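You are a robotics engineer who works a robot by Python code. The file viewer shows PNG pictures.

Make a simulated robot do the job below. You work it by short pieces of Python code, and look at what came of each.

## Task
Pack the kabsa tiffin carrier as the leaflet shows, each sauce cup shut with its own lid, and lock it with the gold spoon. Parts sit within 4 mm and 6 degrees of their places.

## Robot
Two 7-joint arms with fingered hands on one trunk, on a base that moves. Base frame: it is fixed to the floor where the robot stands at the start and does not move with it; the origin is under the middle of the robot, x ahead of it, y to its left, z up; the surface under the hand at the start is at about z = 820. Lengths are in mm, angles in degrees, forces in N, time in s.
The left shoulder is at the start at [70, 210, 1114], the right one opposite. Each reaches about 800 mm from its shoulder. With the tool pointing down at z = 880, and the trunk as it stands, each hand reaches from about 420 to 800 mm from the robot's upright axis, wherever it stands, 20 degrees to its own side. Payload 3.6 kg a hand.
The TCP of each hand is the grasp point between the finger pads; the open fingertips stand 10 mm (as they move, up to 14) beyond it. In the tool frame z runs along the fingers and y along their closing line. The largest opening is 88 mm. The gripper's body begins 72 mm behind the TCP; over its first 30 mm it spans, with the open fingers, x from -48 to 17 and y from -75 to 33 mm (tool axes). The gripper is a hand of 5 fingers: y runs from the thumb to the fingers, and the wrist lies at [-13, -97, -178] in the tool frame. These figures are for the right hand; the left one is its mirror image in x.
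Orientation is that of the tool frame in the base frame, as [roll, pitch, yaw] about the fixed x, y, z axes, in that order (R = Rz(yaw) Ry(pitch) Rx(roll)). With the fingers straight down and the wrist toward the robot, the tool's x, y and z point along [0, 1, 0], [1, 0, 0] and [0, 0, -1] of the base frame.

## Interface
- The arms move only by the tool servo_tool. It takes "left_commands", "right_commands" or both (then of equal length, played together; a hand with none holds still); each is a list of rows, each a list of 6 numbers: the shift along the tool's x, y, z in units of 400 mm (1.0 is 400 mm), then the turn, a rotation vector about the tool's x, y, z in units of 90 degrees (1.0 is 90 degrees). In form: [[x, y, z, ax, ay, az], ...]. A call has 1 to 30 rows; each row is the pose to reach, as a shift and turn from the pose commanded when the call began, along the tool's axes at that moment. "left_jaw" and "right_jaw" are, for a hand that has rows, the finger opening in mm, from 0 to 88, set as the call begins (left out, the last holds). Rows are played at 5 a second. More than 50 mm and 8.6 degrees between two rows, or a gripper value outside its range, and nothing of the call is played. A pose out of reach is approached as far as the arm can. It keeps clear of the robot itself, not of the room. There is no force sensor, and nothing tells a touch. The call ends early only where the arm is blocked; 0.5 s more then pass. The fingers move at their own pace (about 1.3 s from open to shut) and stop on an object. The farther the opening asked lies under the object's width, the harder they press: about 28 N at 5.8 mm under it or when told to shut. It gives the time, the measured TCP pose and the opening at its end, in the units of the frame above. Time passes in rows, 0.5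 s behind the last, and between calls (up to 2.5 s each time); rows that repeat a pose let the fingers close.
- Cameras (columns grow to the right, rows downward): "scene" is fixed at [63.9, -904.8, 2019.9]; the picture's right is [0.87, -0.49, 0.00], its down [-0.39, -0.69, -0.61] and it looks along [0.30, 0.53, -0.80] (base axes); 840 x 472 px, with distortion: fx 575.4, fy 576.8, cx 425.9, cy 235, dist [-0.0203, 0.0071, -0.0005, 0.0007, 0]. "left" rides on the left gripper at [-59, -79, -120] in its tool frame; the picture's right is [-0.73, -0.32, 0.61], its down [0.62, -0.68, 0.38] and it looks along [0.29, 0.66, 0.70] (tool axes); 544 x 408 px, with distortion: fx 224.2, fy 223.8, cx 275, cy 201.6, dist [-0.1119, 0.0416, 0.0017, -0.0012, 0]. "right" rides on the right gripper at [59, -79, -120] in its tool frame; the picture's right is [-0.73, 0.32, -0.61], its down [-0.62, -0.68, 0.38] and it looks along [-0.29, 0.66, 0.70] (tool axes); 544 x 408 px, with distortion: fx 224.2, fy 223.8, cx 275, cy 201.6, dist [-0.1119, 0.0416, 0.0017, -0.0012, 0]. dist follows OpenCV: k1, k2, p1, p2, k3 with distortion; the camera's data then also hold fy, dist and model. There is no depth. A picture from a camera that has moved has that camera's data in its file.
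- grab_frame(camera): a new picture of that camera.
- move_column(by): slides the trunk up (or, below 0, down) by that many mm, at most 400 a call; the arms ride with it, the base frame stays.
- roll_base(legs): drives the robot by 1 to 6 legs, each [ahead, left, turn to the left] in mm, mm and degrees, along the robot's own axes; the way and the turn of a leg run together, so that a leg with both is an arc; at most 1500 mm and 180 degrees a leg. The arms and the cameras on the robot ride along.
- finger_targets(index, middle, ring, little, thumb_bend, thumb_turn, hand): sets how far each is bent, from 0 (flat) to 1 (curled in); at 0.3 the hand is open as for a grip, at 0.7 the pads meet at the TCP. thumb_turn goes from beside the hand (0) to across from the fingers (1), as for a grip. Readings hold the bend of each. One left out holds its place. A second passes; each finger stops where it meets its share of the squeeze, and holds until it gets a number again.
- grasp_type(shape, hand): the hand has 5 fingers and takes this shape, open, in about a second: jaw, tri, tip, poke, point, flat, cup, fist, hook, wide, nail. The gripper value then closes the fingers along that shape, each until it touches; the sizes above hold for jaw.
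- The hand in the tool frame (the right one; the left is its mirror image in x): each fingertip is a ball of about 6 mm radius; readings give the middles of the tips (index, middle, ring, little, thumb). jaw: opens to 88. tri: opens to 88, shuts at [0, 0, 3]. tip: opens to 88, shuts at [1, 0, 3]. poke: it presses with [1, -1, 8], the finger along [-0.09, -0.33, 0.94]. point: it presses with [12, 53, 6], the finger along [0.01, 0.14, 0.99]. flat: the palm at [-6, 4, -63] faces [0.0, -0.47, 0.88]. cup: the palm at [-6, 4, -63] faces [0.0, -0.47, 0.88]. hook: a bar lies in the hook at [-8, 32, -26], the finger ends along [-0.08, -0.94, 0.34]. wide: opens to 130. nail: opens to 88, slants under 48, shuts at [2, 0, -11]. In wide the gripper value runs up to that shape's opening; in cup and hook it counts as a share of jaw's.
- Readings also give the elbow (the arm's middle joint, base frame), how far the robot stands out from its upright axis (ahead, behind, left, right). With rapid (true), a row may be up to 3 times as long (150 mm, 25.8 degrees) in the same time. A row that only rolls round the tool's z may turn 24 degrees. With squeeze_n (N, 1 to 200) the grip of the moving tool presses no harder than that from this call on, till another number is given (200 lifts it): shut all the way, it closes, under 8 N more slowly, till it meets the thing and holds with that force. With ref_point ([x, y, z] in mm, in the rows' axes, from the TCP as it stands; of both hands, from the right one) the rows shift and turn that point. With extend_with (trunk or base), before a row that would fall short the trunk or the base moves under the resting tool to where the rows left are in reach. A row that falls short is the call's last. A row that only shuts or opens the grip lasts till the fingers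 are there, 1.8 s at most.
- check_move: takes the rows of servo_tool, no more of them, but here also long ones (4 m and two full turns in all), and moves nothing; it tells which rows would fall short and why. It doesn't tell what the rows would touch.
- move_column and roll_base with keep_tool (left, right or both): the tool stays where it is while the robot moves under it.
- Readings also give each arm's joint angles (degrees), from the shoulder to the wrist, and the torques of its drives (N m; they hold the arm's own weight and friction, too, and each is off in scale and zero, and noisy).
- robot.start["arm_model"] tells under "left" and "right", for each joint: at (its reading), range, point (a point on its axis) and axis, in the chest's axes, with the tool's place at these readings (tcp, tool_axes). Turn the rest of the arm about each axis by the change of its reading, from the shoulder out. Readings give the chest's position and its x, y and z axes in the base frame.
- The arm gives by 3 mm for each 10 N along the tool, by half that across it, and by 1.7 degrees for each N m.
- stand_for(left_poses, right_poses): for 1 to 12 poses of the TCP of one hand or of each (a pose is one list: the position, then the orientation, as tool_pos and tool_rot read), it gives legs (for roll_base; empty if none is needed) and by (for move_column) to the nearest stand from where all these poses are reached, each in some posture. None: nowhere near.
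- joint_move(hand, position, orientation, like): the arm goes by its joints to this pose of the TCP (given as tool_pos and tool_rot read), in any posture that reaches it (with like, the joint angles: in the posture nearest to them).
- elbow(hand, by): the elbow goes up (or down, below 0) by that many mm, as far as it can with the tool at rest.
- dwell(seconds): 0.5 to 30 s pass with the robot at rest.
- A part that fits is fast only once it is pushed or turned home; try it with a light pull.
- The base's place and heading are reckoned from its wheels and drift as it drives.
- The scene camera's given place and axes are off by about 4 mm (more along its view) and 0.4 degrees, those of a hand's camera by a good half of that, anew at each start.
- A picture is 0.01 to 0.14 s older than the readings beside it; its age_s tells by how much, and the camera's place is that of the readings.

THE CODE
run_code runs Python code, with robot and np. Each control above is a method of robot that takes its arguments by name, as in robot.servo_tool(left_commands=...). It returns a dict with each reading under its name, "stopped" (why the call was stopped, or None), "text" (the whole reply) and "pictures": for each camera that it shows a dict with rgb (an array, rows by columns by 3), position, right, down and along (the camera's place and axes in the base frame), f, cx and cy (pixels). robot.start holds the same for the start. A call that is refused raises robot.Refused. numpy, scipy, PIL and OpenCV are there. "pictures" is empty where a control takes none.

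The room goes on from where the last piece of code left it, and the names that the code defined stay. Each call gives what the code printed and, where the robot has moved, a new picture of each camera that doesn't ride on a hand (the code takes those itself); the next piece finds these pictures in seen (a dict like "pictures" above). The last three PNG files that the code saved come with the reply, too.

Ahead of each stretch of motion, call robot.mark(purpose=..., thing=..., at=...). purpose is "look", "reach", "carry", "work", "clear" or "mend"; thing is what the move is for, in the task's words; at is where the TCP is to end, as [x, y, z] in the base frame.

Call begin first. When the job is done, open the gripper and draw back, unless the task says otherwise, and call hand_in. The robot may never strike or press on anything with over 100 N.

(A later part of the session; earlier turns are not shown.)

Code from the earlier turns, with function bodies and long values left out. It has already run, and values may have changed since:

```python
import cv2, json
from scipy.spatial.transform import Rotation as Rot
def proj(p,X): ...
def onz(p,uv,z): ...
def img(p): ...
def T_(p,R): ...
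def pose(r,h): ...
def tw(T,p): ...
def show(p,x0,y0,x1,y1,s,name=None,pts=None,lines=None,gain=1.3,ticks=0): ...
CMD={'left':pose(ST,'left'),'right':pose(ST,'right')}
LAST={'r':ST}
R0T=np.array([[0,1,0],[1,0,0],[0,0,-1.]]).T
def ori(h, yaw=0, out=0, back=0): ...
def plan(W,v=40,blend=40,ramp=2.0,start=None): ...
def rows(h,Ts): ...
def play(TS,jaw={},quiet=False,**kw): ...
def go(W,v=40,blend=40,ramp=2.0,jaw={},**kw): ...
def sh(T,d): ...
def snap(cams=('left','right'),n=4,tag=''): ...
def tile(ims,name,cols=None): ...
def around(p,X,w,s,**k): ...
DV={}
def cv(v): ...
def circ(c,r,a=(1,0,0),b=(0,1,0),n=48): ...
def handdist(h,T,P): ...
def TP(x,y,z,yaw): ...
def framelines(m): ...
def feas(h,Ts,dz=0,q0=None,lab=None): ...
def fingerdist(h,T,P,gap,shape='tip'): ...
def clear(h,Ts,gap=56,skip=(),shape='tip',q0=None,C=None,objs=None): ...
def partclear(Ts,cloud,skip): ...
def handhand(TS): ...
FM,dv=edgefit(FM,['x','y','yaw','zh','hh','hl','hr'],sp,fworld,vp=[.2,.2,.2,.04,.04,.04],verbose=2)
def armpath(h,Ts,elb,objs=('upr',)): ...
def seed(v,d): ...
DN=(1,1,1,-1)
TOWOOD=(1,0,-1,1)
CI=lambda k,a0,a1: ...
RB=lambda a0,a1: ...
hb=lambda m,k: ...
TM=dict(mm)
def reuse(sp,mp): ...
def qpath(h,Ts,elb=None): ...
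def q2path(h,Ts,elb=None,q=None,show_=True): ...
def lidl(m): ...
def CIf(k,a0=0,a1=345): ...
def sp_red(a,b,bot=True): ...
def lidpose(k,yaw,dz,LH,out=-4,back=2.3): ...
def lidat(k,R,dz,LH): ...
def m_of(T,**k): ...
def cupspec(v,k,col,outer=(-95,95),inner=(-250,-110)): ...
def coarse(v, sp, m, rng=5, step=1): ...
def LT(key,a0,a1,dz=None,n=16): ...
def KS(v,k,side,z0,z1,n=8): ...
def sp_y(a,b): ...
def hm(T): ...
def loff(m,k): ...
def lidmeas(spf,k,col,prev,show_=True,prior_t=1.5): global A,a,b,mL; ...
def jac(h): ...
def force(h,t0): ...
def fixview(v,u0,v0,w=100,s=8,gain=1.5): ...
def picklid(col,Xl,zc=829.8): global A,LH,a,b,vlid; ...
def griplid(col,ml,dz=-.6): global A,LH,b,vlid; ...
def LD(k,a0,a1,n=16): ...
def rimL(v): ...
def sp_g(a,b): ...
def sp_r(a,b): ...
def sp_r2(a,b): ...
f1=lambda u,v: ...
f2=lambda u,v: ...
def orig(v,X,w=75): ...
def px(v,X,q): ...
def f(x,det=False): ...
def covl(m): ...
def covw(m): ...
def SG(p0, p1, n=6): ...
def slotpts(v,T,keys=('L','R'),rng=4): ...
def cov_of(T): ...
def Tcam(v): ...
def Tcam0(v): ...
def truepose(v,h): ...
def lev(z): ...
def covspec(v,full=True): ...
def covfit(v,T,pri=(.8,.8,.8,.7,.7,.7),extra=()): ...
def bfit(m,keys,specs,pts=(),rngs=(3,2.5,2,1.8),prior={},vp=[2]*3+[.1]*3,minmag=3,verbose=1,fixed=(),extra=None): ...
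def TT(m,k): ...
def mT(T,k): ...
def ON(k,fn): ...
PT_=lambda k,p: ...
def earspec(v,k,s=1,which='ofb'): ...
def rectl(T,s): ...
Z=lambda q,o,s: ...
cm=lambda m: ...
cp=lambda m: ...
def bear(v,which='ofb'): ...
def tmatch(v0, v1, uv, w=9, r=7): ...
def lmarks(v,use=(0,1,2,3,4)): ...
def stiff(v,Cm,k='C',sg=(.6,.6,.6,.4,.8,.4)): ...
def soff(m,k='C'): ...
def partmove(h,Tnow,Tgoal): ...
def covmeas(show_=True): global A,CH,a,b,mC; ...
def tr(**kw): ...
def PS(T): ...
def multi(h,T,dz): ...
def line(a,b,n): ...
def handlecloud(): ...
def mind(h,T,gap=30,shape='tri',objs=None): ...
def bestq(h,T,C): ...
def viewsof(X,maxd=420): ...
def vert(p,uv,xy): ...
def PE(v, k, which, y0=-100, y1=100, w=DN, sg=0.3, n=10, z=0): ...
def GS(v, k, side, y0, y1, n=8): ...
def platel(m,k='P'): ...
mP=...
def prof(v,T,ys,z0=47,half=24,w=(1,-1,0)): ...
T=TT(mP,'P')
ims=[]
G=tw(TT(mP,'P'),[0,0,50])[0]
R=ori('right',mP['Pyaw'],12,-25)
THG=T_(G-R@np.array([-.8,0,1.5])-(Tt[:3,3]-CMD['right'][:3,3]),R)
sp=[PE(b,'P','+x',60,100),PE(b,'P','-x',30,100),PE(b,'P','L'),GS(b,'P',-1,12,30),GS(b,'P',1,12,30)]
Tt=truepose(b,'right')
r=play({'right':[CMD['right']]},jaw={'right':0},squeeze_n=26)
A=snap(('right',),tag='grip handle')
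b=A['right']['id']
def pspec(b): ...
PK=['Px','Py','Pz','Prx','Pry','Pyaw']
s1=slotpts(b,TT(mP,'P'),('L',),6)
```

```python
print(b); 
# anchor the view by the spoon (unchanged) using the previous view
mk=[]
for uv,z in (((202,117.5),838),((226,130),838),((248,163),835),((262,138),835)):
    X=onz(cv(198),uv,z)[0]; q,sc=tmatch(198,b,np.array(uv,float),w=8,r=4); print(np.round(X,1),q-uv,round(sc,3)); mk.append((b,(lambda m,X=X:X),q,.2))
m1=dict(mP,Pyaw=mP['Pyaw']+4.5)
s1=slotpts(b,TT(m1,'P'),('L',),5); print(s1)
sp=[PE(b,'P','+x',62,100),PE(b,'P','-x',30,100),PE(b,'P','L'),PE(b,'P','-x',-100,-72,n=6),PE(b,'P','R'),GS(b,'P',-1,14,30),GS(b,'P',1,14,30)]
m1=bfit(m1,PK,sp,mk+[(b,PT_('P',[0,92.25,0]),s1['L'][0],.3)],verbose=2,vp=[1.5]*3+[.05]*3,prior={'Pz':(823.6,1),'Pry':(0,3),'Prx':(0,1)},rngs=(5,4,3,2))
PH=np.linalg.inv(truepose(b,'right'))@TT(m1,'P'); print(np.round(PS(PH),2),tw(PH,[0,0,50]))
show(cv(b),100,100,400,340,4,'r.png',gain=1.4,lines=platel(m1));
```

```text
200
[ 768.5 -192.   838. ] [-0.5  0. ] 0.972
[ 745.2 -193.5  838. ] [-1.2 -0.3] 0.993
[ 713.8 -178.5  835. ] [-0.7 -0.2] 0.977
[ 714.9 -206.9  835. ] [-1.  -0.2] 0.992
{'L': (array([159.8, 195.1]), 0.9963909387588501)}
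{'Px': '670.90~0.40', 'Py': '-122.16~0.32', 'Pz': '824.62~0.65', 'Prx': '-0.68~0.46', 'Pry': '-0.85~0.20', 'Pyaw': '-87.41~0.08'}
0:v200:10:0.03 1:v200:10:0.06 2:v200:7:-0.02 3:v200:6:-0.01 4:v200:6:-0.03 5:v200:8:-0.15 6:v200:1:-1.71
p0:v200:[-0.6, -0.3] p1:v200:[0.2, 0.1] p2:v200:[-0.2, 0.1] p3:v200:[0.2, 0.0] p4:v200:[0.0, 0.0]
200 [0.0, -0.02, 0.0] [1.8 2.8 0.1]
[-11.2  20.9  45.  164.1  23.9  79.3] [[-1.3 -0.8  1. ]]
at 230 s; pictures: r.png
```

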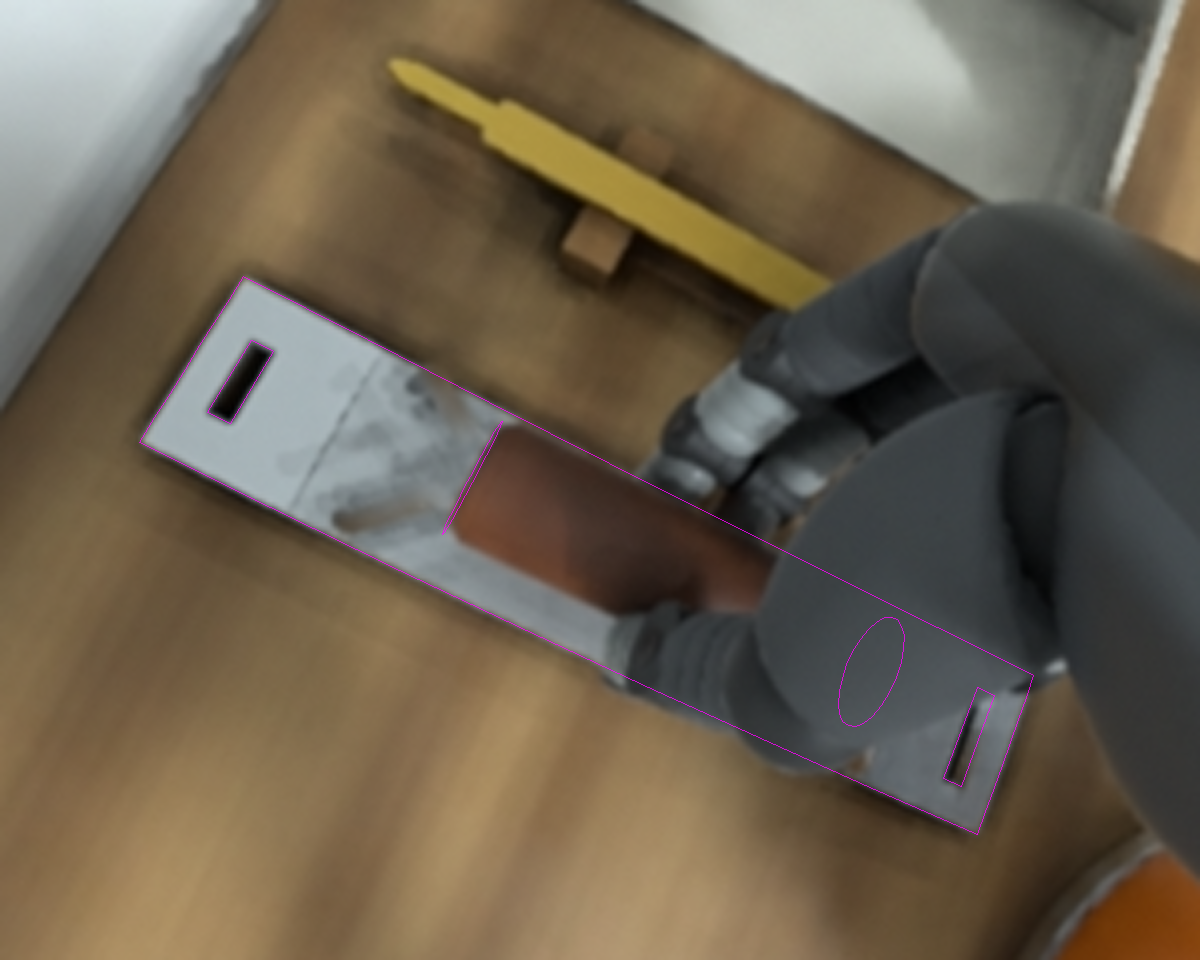

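```python
mP.update({k:m1[k] for k in PK})
HC=np.concatenate([line([x,-103.5,z],[x,103.5,z],30) for x in(-20,0,20) for z in(0,-4)]+[circ([0,y,50],10,(1,0,0),(0,0,1),10) for y in np.linspace(-38,38,9)]+[line([x,s*61,0],[x,s*61,18],4) for s in(-1,1) for x in(-15,15)]+[line([x,s*61,18],[0,s*38,50],8) for s in(-1,1) for x in(-15,15)])
Tn=TT(mP,'P'); M=np.linalg.inv(Tn)@CMD['right']
robot.mark(purpose='carry',thing='handle plate',at=[462.,-69.,1048.])
r=go({'right':[TP(668,-122,880,-86)@M]},v=22)
A=snap(('right','left','scene'),tag='lift handle'); a,b,c=[A[k]['id'] for k in('left','right','scene')]; DV[b]=DV[200].copy(); DV[c]=DV[197].copy(); DV[a]=DV[195].copy()
def pfit(b,PH,extra_sp=(),extra_pts=(),fixed=None,verbose=2,sg=(1.5,1.5,1.5,2,2,2)):
    m1=dict(mP,**TM); m1.update(mT(truepose(b,'right')@PH,'P'))
    s1=slotpts(b,TT(m1,'P'),('L',),6); print(s1)
    sp=[PE(b,'P','+x',62,100,w=None),PE(b,'P','-x',30,100,w=None),PE(b,'P','L',w=None),PE(b,'P','-x',-100,-72,n=6,w=None),PE(b,'P','R',w=None),GS(b,'P',-1,14,30)]+list(extra_sp)
    return bfit(m1,PK,sp,[(b,PT_('P',[0,92.25,0]),s1['L'][0],.3)]+list(extra_pts),verbose=verbose,vp=[2]*3+[.08]*3,rngs=(4,3,2.5,2),fixed=(b,) if fixed is None else fixed,extra=stiff(b,PH,'P',sg))
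m1=pfit(b,PH)
PH1=np.linalg.inv(truepose(b,'right'))@TT(m1,'P'); print(np.round(PS(PH1),2),tw(PH1,[0,0,50]))
tile([show(cv(b),110,150,380,330,4,gain=1.4,lines=platel(m1)),show(cv(c),430,160,540,240,9,gain=1.3,lines=platel(m1))],'r.png',1)
```

```text
t 232.2 stopped None chest [5.2, 0.7, 1163.6]
  right [ 667.7 -127.4  932. ] err [-1.1 -3.  -1. ] [0.14, 0.07, 0.08] gap 2.4 q [101.0, 14.0, -121.0, 58.0, 99.0, -72.0, 139.0]
{'L': (array([157.4, 185.7]), 0.10643796622753143)}
{'Px': '672.33~1.05', 'Py': '-124.26~1.18', 'Pz': '887.04~0.55', 'Prx': '-2.12~1.16', 'Pry': '1.92~1.33', 'Pyaw': '-87.78~0.80'}
0:v201:0:0.00 1:v201:0:0.00 2:v201:2:0.12 3:v201:0:0.00 4:v201:3:-0.13 5:v201:0:0.00
p0:v201:[1.9, 1.3]
[ -6.5  20.6  39.8 163.   22.8  81.8] [[ 5.4  0.2 -4.3]]
at 232 s; pictures: scene, r.png
```

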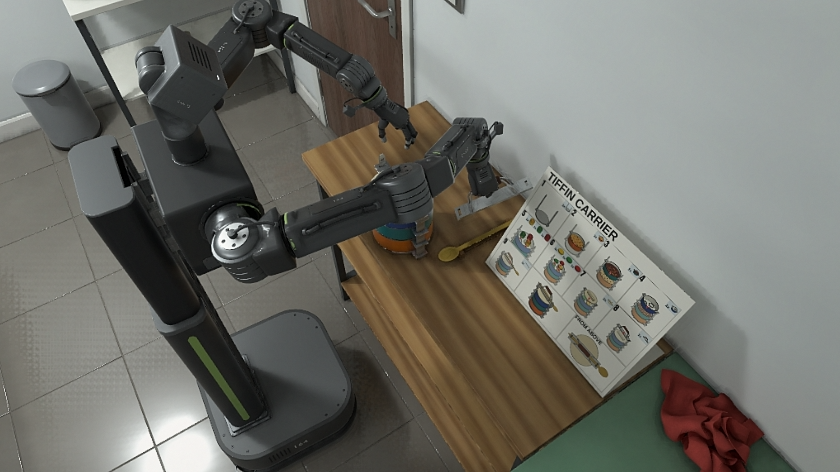

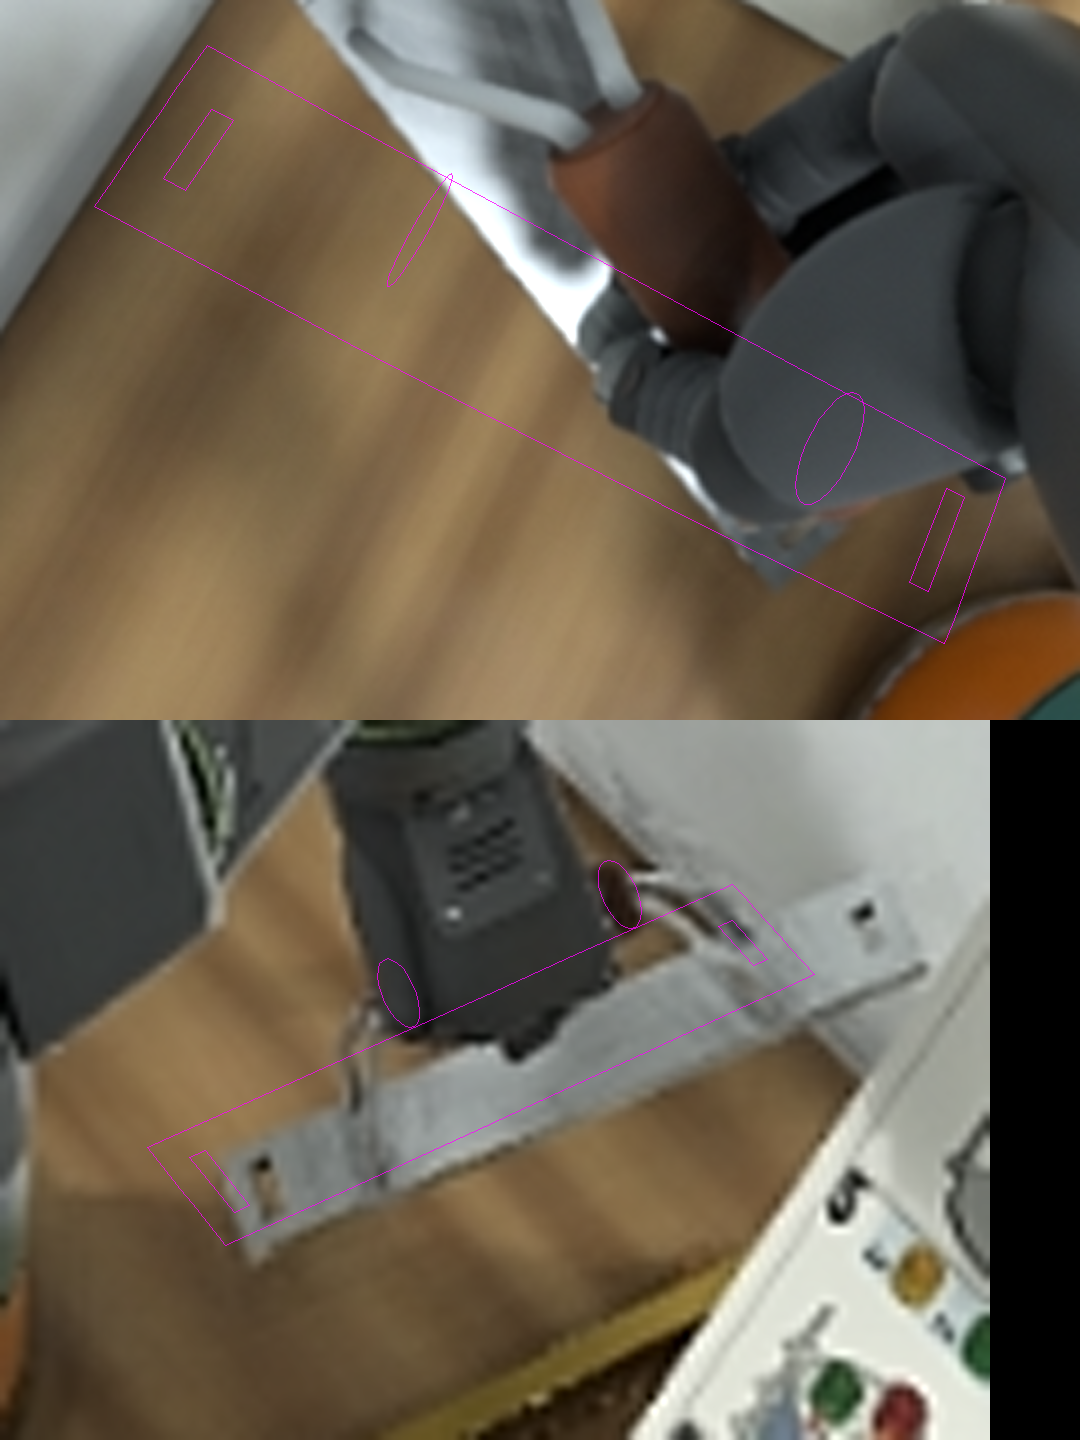

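```python
print(r['text'])
show(cv(b),0,0,544,408,2,'r.png',gain=1.2); show(cv(a),200,30,400,190,6,'l.png',gain=1.4); show(cv(c),430,150,550,250,9,'s.png',gain=1.3);
```

```text
time: 232.2
left_tool_pos: [525.1, 77.0, 985.9]
left_tool_rot: [179.7, 0.2, 44.9]
left_finger_gap: 52.2
left_shape: tri
left_bend: [0.47, 0.47, 0.95, 0.96, 0.46, 1.0]
left_fingertips: [[-7.3, 31.0, 4.5], [7.2, 31.5, 3.2], [21.7, -5.7, -47.1], [30.2, -7.3, -51.1], [0.4, -32.0, 2.8]]
left_joint angles: [103.3, 43.3, -106.5, 109.1, 81.0, -45.2, 26.5]
left_joint torques: [10.32, -0.08, 9.12, 0.2, 0.18, 0.53, 0.19]
left_elbow: [307.2, 401.9, 1211.8]
right_tool_pos: [667.7, -127.4, 932.0]
right_tool_rot: [-153.4, -11.3, -5.8]
right_finger_gap: 2.4
right_shape: tri
right_bend: [0.71, 0.75, 1.0, 1.0, 0.68, 1.0]
right_fingertips: [[7.4, 3.3, 3.1], [-7.9, -3.6, -1.8], [-21.8, -2.9, -55.0], [-31.9, -4.0, -60.2], [0.9, -1.0, -1.0]]
right_joint angles: [100.8, 14.2, -121.0, 57.6, 98.7, -72.0, 138.6]
right_joint torques: [12.98, -0.9, 4.1, -2.82, -0.28, 0.22, 0.01]
right_elbow: [372.8, -259.5, 1203.6]
right joints allow a turn about the tool's z of: [20.0, -190.0]
trunk travel left (down, up): [-698.0, 242.0]
robot x, y, heading: [3.3, -2.2, -0.1]
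stands out: [715.0, 267.0, 470.0, 340.0]
chest position: [5.2, 0.7, 1163.6]
chest axes: [[1.0, 0.0, -0.0039], [0.0, 1.0, -0.0003], [0.0039, 0.0003, 1.0]]
at 232 s; pictures: r.png, l.png, s.png
```

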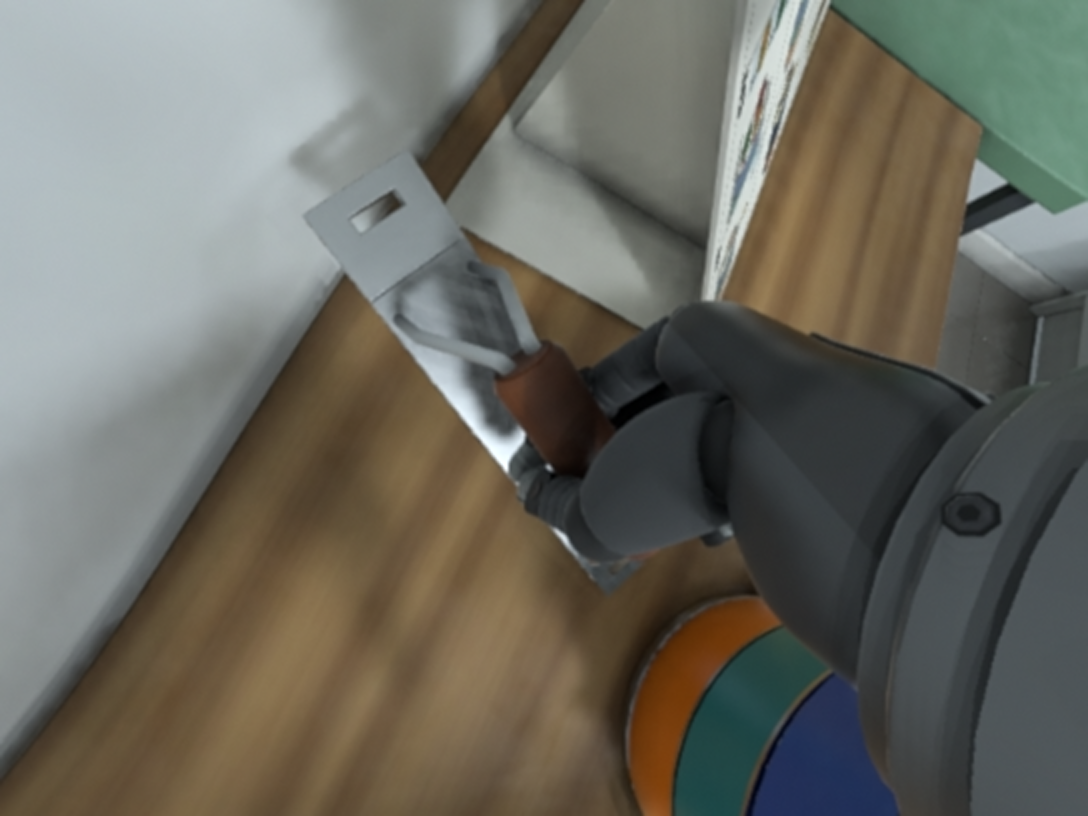

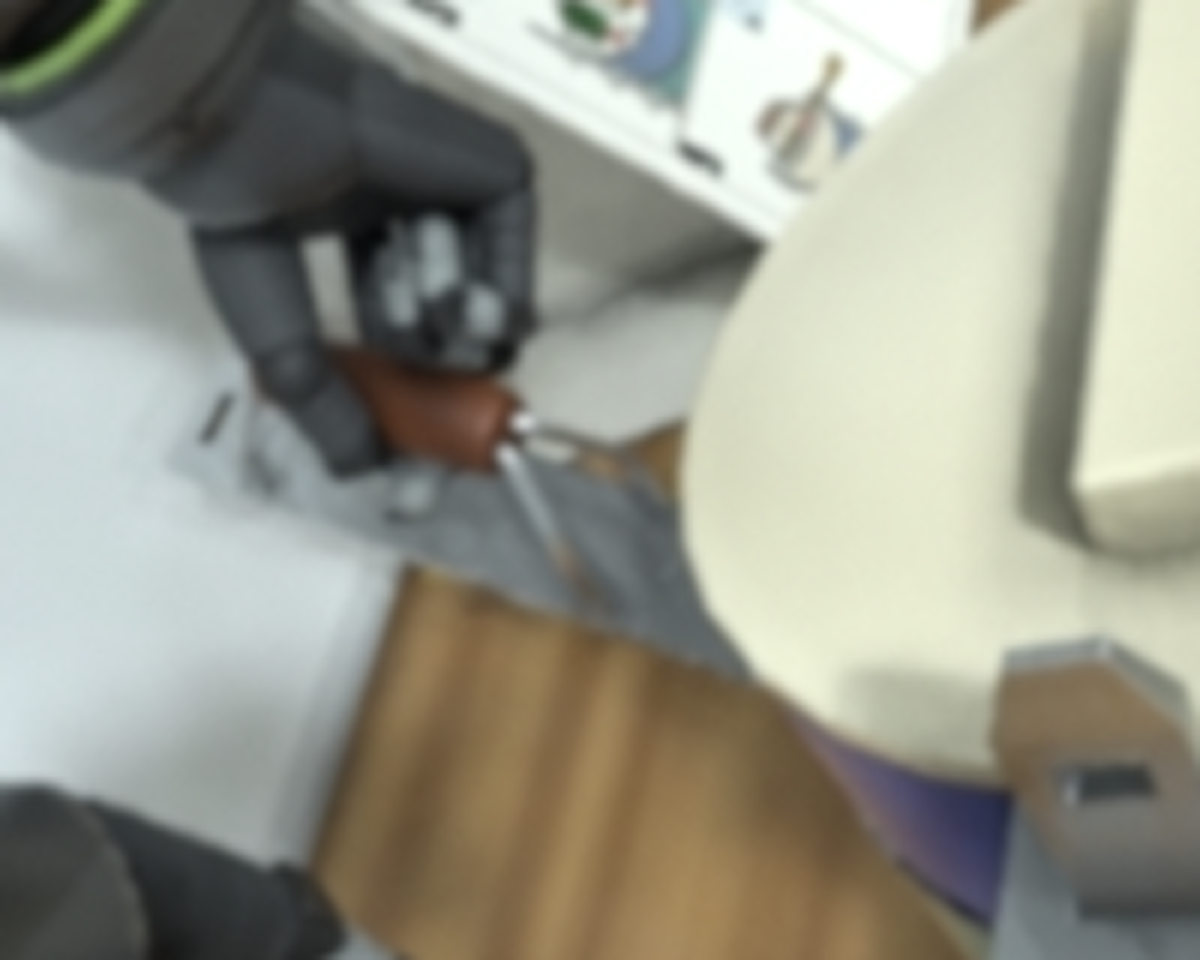

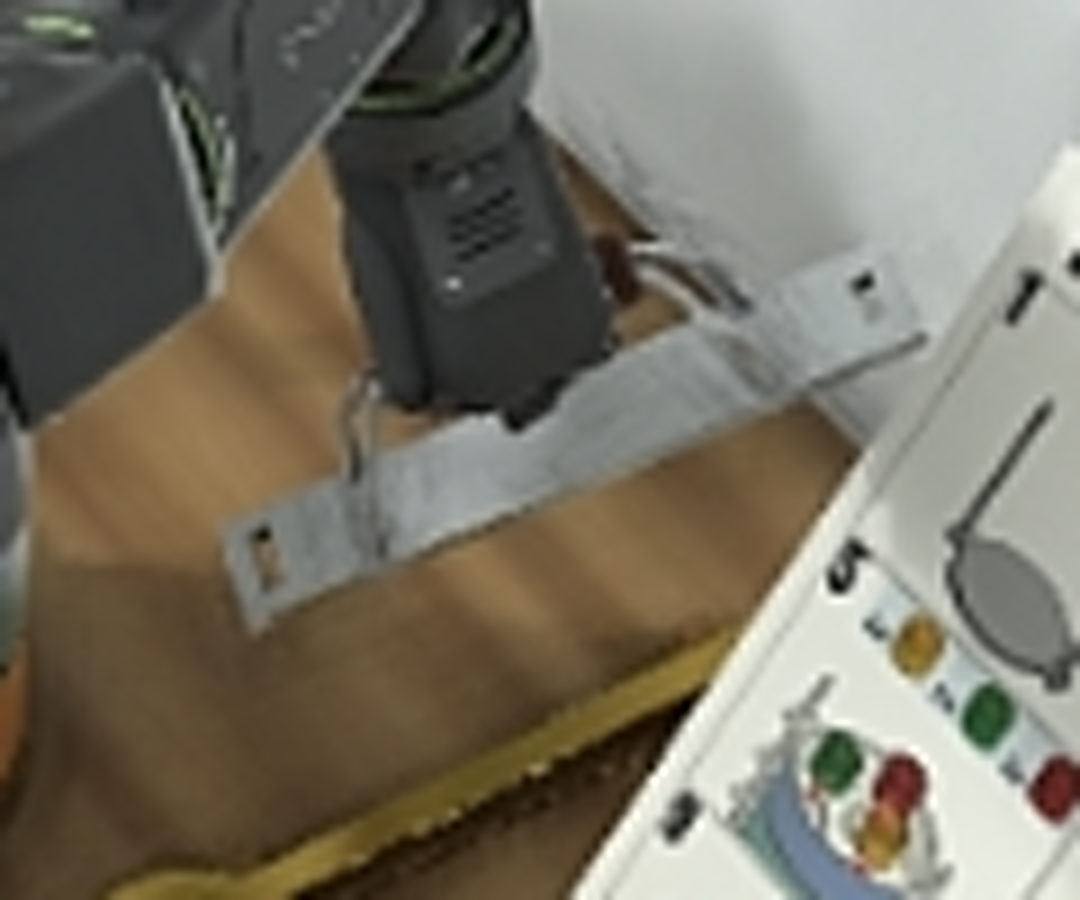

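```python
W_,L_=mP['pw'],mP['pl']
pts=[(b,PT_('P',[-W_,L_,0]),Z((304,215),(0,0),2),1),(b,PT_('P',[W_,L_,0]),Z((410,152),(0,0),2),1),(b,PT_('P',[0,92.25,0]),Z((376,211),(0,0),2),1),(b,PT_('P',[-W_,-L_,0]),Z((610,593),(0,0),2),1.5),
     (c,PT_('P',[-W_,-L_,0]),Z((218,522),(430,150),9),1),(c,PT_('P',[W_,-L_,0]),Z((255,632),(430,150),9),1),(c,PT_('P',[W_,L_,0]),Z((925,335),(430,150),9),1),(c,PT_('P',[0,-92.25,0]),Z((266,557),(430,150),9),1)]
DV[b]=DV[200].copy()
m1=bfit(dict(mP,Pz=890,Prx=15,Pyaw=-100),PK,[],pts,verbose=2,rngs=(2,),vp=[1]*3+[.05]*3)
print(np.round(PS(TT(m1,'P')),1))
sp=[PE(b,'P','+x',72,100,w=None),PE(b,'P','-x',20,60,w=DN),PE(b,'P','-x',78,100,w=None),PE(b,'P','L',w=None),PE(b,'P','-x',-100,-88,n=4,w=TOWOOD),GS(b,'P',-1,14,32),
    PE(c,'P','+x',-98,30,n=16,w=DN),PE(c,'P','-x',-98,-30,w=TOWOOD),PE(c,'P','R',w=TOWOOD),PE(a,'P','-x',-70,0,w=TOWOOD)]
m1=bfit(m1,PK,sp,[(p[0],p[1],p[2],1.5) for p in pts]+lmarks(a,(0,2,3,4)),verbose=2,vp=[1]*3+[.05]*3)
PH=np.linalg.inv(truepose(b,'right'))@TT(m1,'P'); print(np.round(PS(PH),2),tw(PH,[[0,0,50],[0,38,50],[0,-38,50]]))
Tg=TP(FM['x'],FM['y'],1038,FM['yaw'])@np.linalg.inv(PH)
def yob(h,R):
    s=1 if h=='right' else -1; e=Rot.from_matrix(R@R0T.T).as_euler('ZYX',degrees=True); return np.round([e[0],s*e[2],-e[1]],1)
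print(np.round(Tg[:3,3]),'yaw,out,back',yob('right',Tg[:3,:3]),multi('right',Tg,49),multi('right',sh(Tg,[0,0,-44]),49))
tile([show(cv(b),120,60,380,320,3,gain=1.4,lines=platel(m1)),show(cv(c),430,150,550,250,7,gain=1.3,lines=platel(m1))],'r.png')
```

```text
{'Px': '680.56~1.24', 'Py': '-150.45~1.25', 'Pz': '902.78~1.58', 'Prx': '22.67~1.17', 'Pry': '-2.16~4.12', 'Pyaw': '-108.07~1.81'}

p0:v201:[-0.2, -0.1] p1:v201:[-1.3, -0.5] p2:v201:[1.4, 0.3] p3:v201:[-0.4, 0.8] p4:v203:[-0.3, 0.6] p5:v203:[-0.9, -0.1] p6:v203:[0.3, 0.3] p7:v203:[0.0, 0.7]
201 [0.0, -0.0, 0.0] [0.4 0.2 0.3]
203 [-0.03, -0.02, 0.0] [-0.4 -0.2 -0.3]
[ 680.6 -150.4  902.8   22.7   -2.2 -108.1]
{'Px': '681.65~0.84', 'Py': '-147.70~0.65', 'Pz': '902.26~0.99', 'Prx': '23.19~0.51', 'Pry': '-5.85~0.20', 'Pyaw': '-109.80~0.11'}
0:v201:10:-0.07 1:v201:10:0.25 2:v201:10:-0.30 3:v201:7:-0.24 4:v201:4:-0.03 5:v201:8:-0.03 6:v203:16:-0.44 7:v203:10:-0.14 8:v203:7:0.03 9:v202:10:-0.24
p0:v201:[-1.0, 0.4] p1:v201:[-1.4, -1.3] p2:v201:[0.8, 0.4] p3:v201:[-2.0, 0.8] p4:v203:[-0.0, 0.6] p5:v203:[-1.1, -0.7] p6:v203:[-0.0, -0.5] p7:v203:[0.1, 0.4] p8:v202:[0.2, 1.4] p9:v202:[-0.3, -0.1] p10:v202:[0.1, -0.0] p11:v202:[-0.1, 0.0]
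201 [-0.01, -0.02, 0.0] [ 1.5  1.9 -0.8]
202 [0.02, 0.01, 0.02] [0.  2.1 0.3]
203 [-0.01, -0.03, -0.01] [-0.4  0.2 -0.1]
[   8.3   33.7   18.1 -161.2   34.2  105.1] [[ -0.4   3.8 -21. ]
 [ 36.1   6.5 -31.2]
 [-36.9   1.1 -10.9]]
[ 447.  -75. 1074.] yaw,out,back [  6.7 -12.5 -36.7] m10 [138, 11, -135, 95, 132, -71, 41] m12 [132, 13, -133, 97, 125, -69, 46]
at 232 s; pictures: r.png
```

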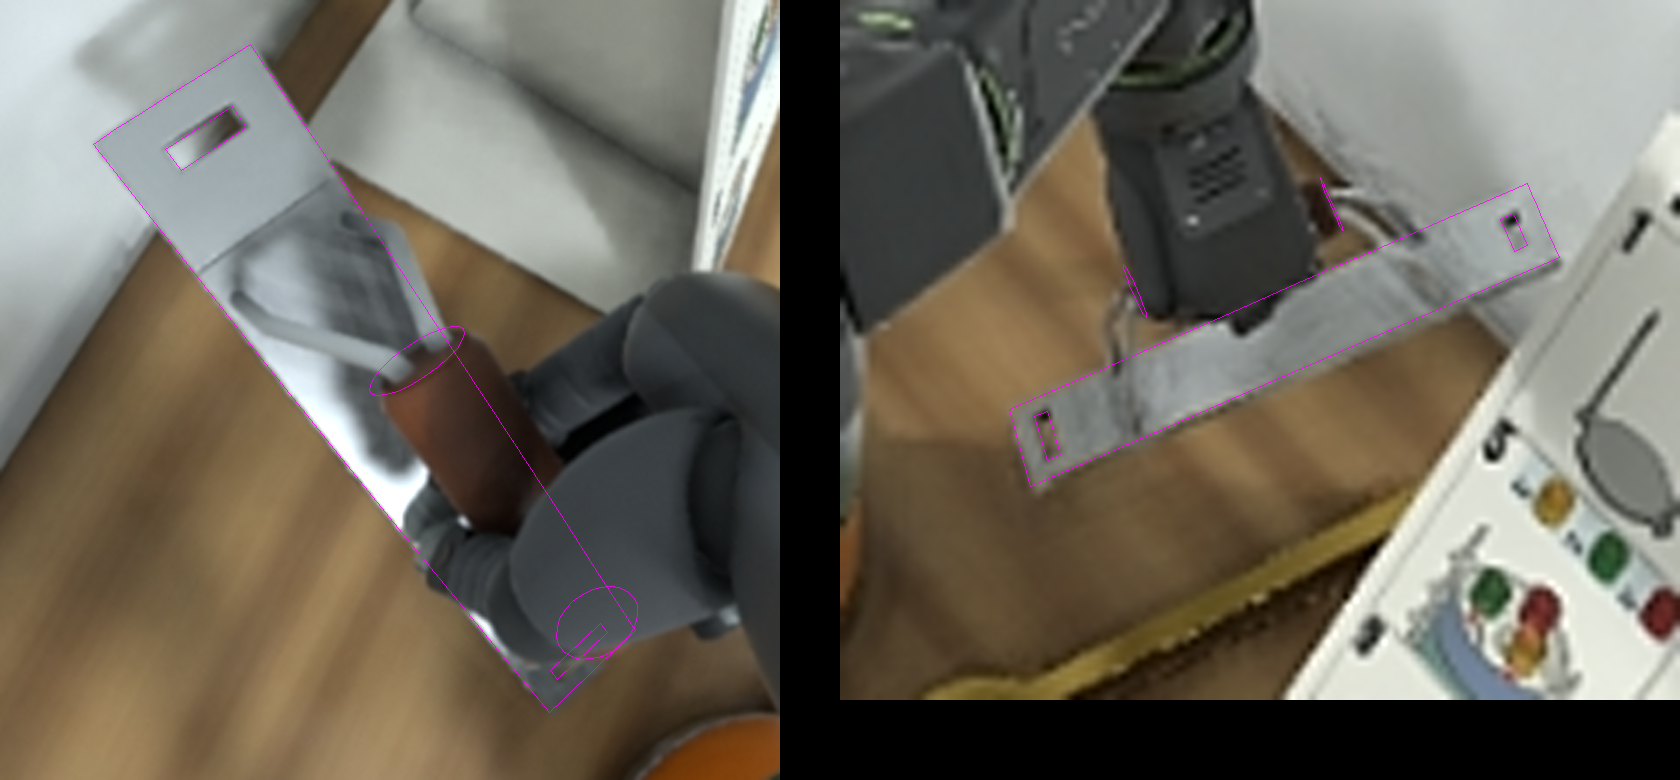

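```python
mP.update({k:m1[k] for k in PK})
def PP(x,y,z,rx,ry,yaw): return T_([x,y,z],Rot.from_euler('xyz',[rx,ry,yaw],degrees=True).as_matrix())
Tn=TT(mP,'P'); M=np.linalg.inv(Tn)@CMD['right']
Wp=[PP(660,-140,985,20,-5,-95),PP(595,-125,1048,9,-2,-50),PP(505,-98,1054,1,0,-10),PP(FM['x']+.5,FM['y']-1,1042,0,0,FM['yaw'])]
PR=plan({'right':[w@M for w in Wp]},v=32,blend=[50,50,30,0])['right']; print(len(PR))
PPs=[T@np.linalg.inv(M) for T in PR]
partclear(PPs,HC,('handle',))
Lh=CMD['left']; print([round(min({**handdist('left',Lh,tw(T,HC)),**fingerdist('left',Lh,tw(T,HC),52,'tri')}.values())) for T in PPs])
handhand({'left':[Lh]*len(PR),'right':PR}); clear('right',PR,20,skip=('handle',),shape='tri')
low=sh(PR[-1],[0,0,-48]); q2path('right',PR+[low]); armpath('right',PR+[low],1085,('upr','cover'))
print(robot.check_move(right_commands=rows('right',PR+[low]))['text'][:300])
```

```text
23
31:wall 36:wall 42:blue 35:blue 29:blue 26:blue 24:cover 26:cover 32:cover 40:upr 35:upr 31:upr 30:upr 30:upr 29:upr 28:upr 27:upr 26:upr 27:upr 27:upr 23:upr 19:upr 18:upr
[186, 178, 168, 165, 168, 169, 169, 167, 164, 158, 151, 141, 127, 109, 90, 71, 52, 39, 37, 35, 32, 39, 43]
[141, 147, 159, 158, 152, 148, 144, 141, 138, 137, 138, 139, 139, 140, 142, 145, 138, 125, 114, 101, 87, 79, 77]
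right . . . . . . . . . . . . . . . . . . . . . . .
14/m8 16/m7 18/m5 19/m3 20/m1 21/m0 21/m0 21/m0 21/m0 20/m0 19/m0 18/m0 18/m0 17/m0 17/m0 17/m0 17/m0 17/m0 17/m0 17/m0 17/m2 16/m3 16/m3 16/m9 end [129, 16, -129, 98, 121, -72, 48]
right 1085 100 120 146 165 178 187 195 203 211 219 227 233 236 237 237 238 238 238 239 238 234 225 223 177
every row is in reach
right fingertips at the last pose, as now bent (base frame): [[446.0, -69.0, 1025.0], [446.0, -83.0, 1036.0], [480.0, -80.0, 1078.0], [484.0, -89.0, 1085.0], [446.0, -74.0, 1031.0]]
at 232 s; pictures: scene
```

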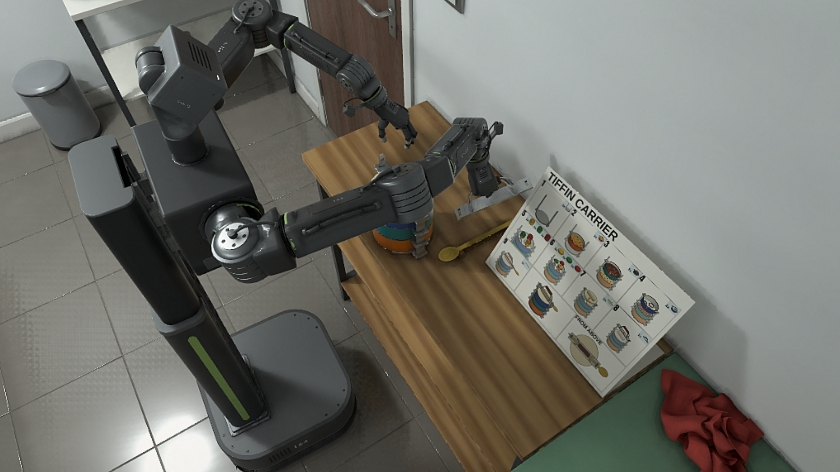

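```python
Wp=[PP(662,-135,965,22,-5,-88),PP(615,-118,1045,16,-4,-42),PP(525,-105,1062,6,-1,-8),PP(FM['x']+.5,FM['y']-1,1042,0,0,FM['yaw'])]
PR=plan({'right':[w@M for w in Wp]},v=32,blend=[50,50,35,0])['right']; print(len(PR))
PPs=[T@np.linalg.inv(M) for T in PR]
partclear(PPs,HC,('handle',))
Lh=CMD['left']; print([round(min({**handdist('left',Lh,tw(T,HC)),**fingerdist('left',Lh,tw(T,HC),52,'tri')}.values())) for T in PPs])
handhand({'left':[Lh]*len(PR),'right':PR})
print(feas('right',PR,49,q0=np.array(LAST['r']['right_joint angles']))); q2path('right',PR)
```

```text
23
30:wall 33:wall 37:wall 43:wall 40:blue 38:blue 37:blue 38:blue 40:cover 42:cover 47:cover 53:cover 60:upr 57:upr 53:upr 49:upr 45:upr 42:upr 38:upr 30:upr 23:upr 19:upr 18:upr
[187, 184, 179, 175, 174, 173, 175, 174, 170, 164, 158, 151, 141, 125, 106, 86, 67, 49, 38, 34, 30, 39, 43]
[140, 140, 144, 150, 157, 151, 147, 145, 144, 142, 140, 141, 142, 143, 145, 148, 152, 151, 141, 124, 98, 82, 77]
0:m13 1:m13 2:m14 3:m14 4:m14 5:m14 6:m14 7:m14 8:m13 9:m13 10:m12 11:m11 12:m10 13:m9 14:m9 15:m8 16:m7 17:m7 18:m7 19:m7 20:m8 21:m9 22:m9
14/m9 16/m9 18/m9 19/m8 21/m8 22/m7 23/m6 24/m5 24/m4 25/m3 25/m2 25/m0 25/m0 24/m0 24/m0 24/m0 23/m0 23/m0 22/m0 21/m0 20/m0 18/m1 18/m1 end [131, 18, -123, 95, 122, -80, 47]
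at 232 s; pictures: none, as the robot has not moved
```

```python
robot.mark(purpose='carry',thing='handle plate',at=[447.,-75.,1030.])
r0=LAST['r']; e0=CMD['right']@np.linalg.inv(pose(r0,'right'))
r=robot.move_column(by=100,keep_tool='left'); LAST['r']=r; print(r['stopped'],r['time'],r['chest position'])
for h in('left','right'): print(h,r0[h+'_tool_pos'],r[h+'_tool_pos'],r0[h+'_tool_rot'],r[h+'_tool_rot'],r[h+'_joint angles'],r[h+'_finger_gap'])
d=np.array(r['chest position'])-r0['chest position']; CMD['right']=sh(CMD['right'],[d[0],0,d[2]])
A=snap(('right','left','scene'),tag='handle up'); a,b,c=[A[k]['id'] for k in('left','right','scene')]; DV[b]=DV[201].copy(); DV[c]=DV[203].copy(); DV[a]=DV[202].copy()
m1=dict(mP,**mT(truepose(b,'right')@PH,'P'))
tile([show(cv(b),120,60,380,320,3,gain=1.4,lines=platel(m1)),show(cv(a),200,0,460,260,3,gain=1.3,lines=platel(m1)+framelines(FM))],'r.png')
```

```text
None 234.3 [5.2, 1.5, 1260.9]
left [525.1, 77.0, 985.9] [525.2, 77.1, 985.4] [179.7, 0.2, 44.9] [179.8, 0.2, 44.9] [92.6, 41.2, -111.1, 106.1, 66.2, -36.9, 32.6] 52.2
right [667.7, -127.4, 932.0] [667.6, -124.8, 1033.0] [-153.4, -11.3, -5.8] [-153.4, -11.3, -5.8] [101.8, 13.8, -122.7, 57.9, 100.4, -71.4, 138.6] 1.3
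at 234 s; pictures: scene, r.png
```

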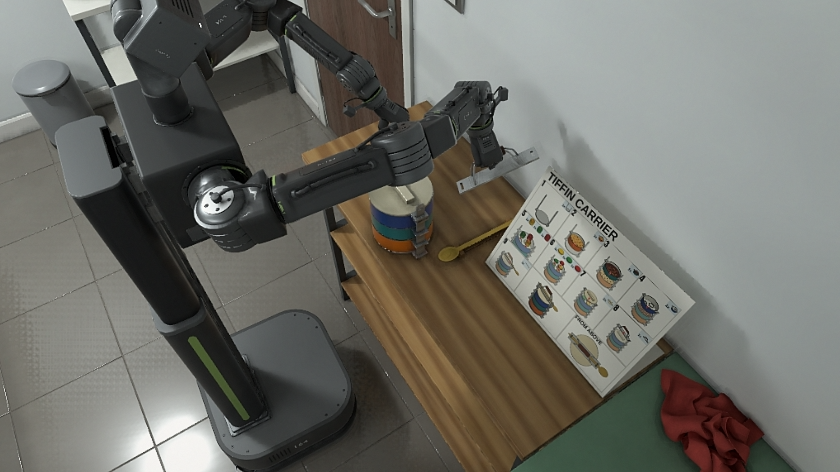

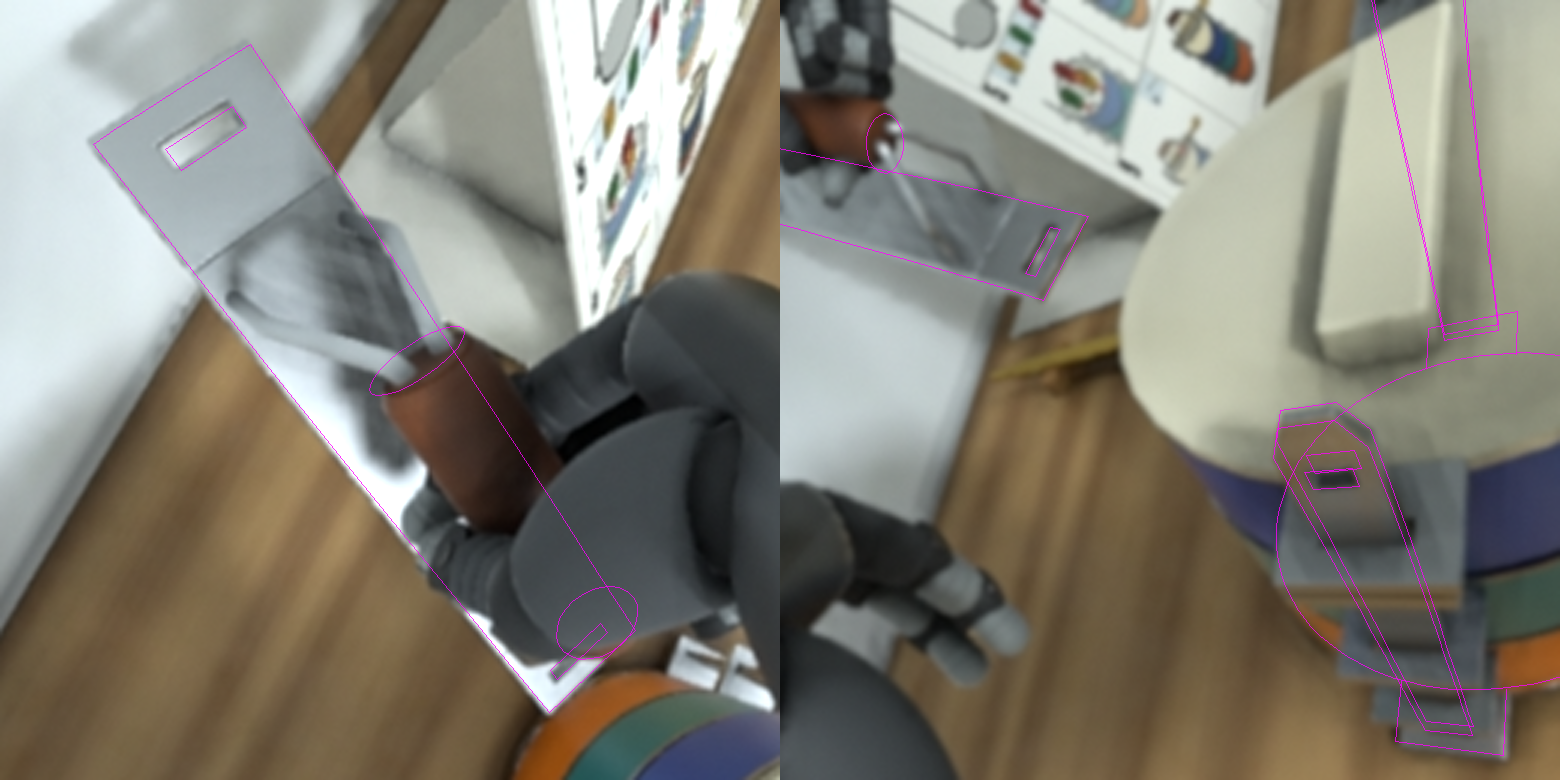

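```python
CMD['right']=sh(CMD['right'],[0,0,100-d[2]]); print(CMD['right'][:3,3])
Tn=truepose(b,'right')@PH; print(np.round(PS(Tn),1)); M=np.linalg.inv(PH)
Wp=[PP(625,-125,1052,15,-4,-60),PP(525,-105,1062,5,-1,-10),PP(FM['x']+1,FM['y']-2,1043,0,0,FM['yaw'])]
PR=plan({'right':[w@M for w in Wp]},v=32,blend=[50,35,0])['right']; print(len(PR))
PPs=[T@PH for T in PR]
partclear(PPs,HC,('handle',))
Lh=CMD['left']; dl=[round(min({**handdist('left',Lh,tw(T,HC)),**fingerdist('left',Lh,tw(T,HC),52,'tri')}.values())) for T in PPs]; print(dl)
handhand({'left':[Lh]*len(PR),'right':PR}); q2path('right',PR)
t=robot.check_move(right_commands=rows('right',PR))['text']; print(t[:100])
assert t.startswith('every row') and min(dl)>20
robot.mark(purpose='carry',thing='handle plate',at=[float(x) for x in PR[-1][:3,3]])
r=play({'right':PR})
A=snap(('right','left','scene'),tag='handle over'); a,b,c=[A[k]['id'] for k in('left','right','scene')]; DV[c]=DV[203].copy(); DV[a]=DV[202].copy(); seed(b,[0,2,-1])
m1=dict(mP,**mT(truepose(b,'right')@PH,'P')); print(np.round(PS(TT(m1,'P')),1))
show(cv(b),0,0,544,408,2,'r.png',gain=1.2,lines=platel(m1)); show(cv(a),0,0,544,408,2,'l.png',gain=1.2,lines=platel(m1));
```

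```text
[ 668.8 -124.4 1033. ]
[ 681.7 -145.4 1002.3   23.2   -5.8 -109.9]
23
32:wall 35:wall 39:wall 40:cover 38:cover 37:cover 39:cover 43:cover 48:cover 53:cover 48:upr 44:upr 40:upr 39:upr 39:upr 40:upr 39:upr 38:upr 37:upr 30:upr 24:upr 20:upr 19:upr
[155, 156, 157, 161, 165, 168, 170, 170, 168, 164, 156, 146, 133, 115, 97, 79, 61, 46, 38, 34, 30, 39, 43]
[171, 173, 167, 162, 157, 151, 147, 143, 141, 139, 138, 138, 138, 140, 143, 147, 151, 143, 134, 117, 95, 81, 77]
14/m10 15/m10 16/m10 18/m10 19/m10 20/m9 21/m9 22/m8 23/m8 24/m7 24/m6 25/m5 25/m5 26/m4 26/m3 26/m2 26/m2 27/m1 27/m0 26/m0 25/m0 23/m0 23/m0 end [111, 23, -114, 99, 102, -81, 57]
every row is in reach
right fingertips at the last pose, as now bent (base frame): [[447.0, -71.0, 1
t 239.5 stopped None chest [4.2, -0.3, 1263.2]
  right [ 446.3  -77.6 1077.6] err [-1.7 -0.8 -1.2] [-0.13, 0.1, -0.2] gap 0.7 q [120.0, 18.0, -125.0, 100.0, 110.0, -72.0, 55.0]
[ 461.4  -70.4 1041.3   -0.1    0.     1.5]
at 239 s; pictures: scene, r.png, l.png
```

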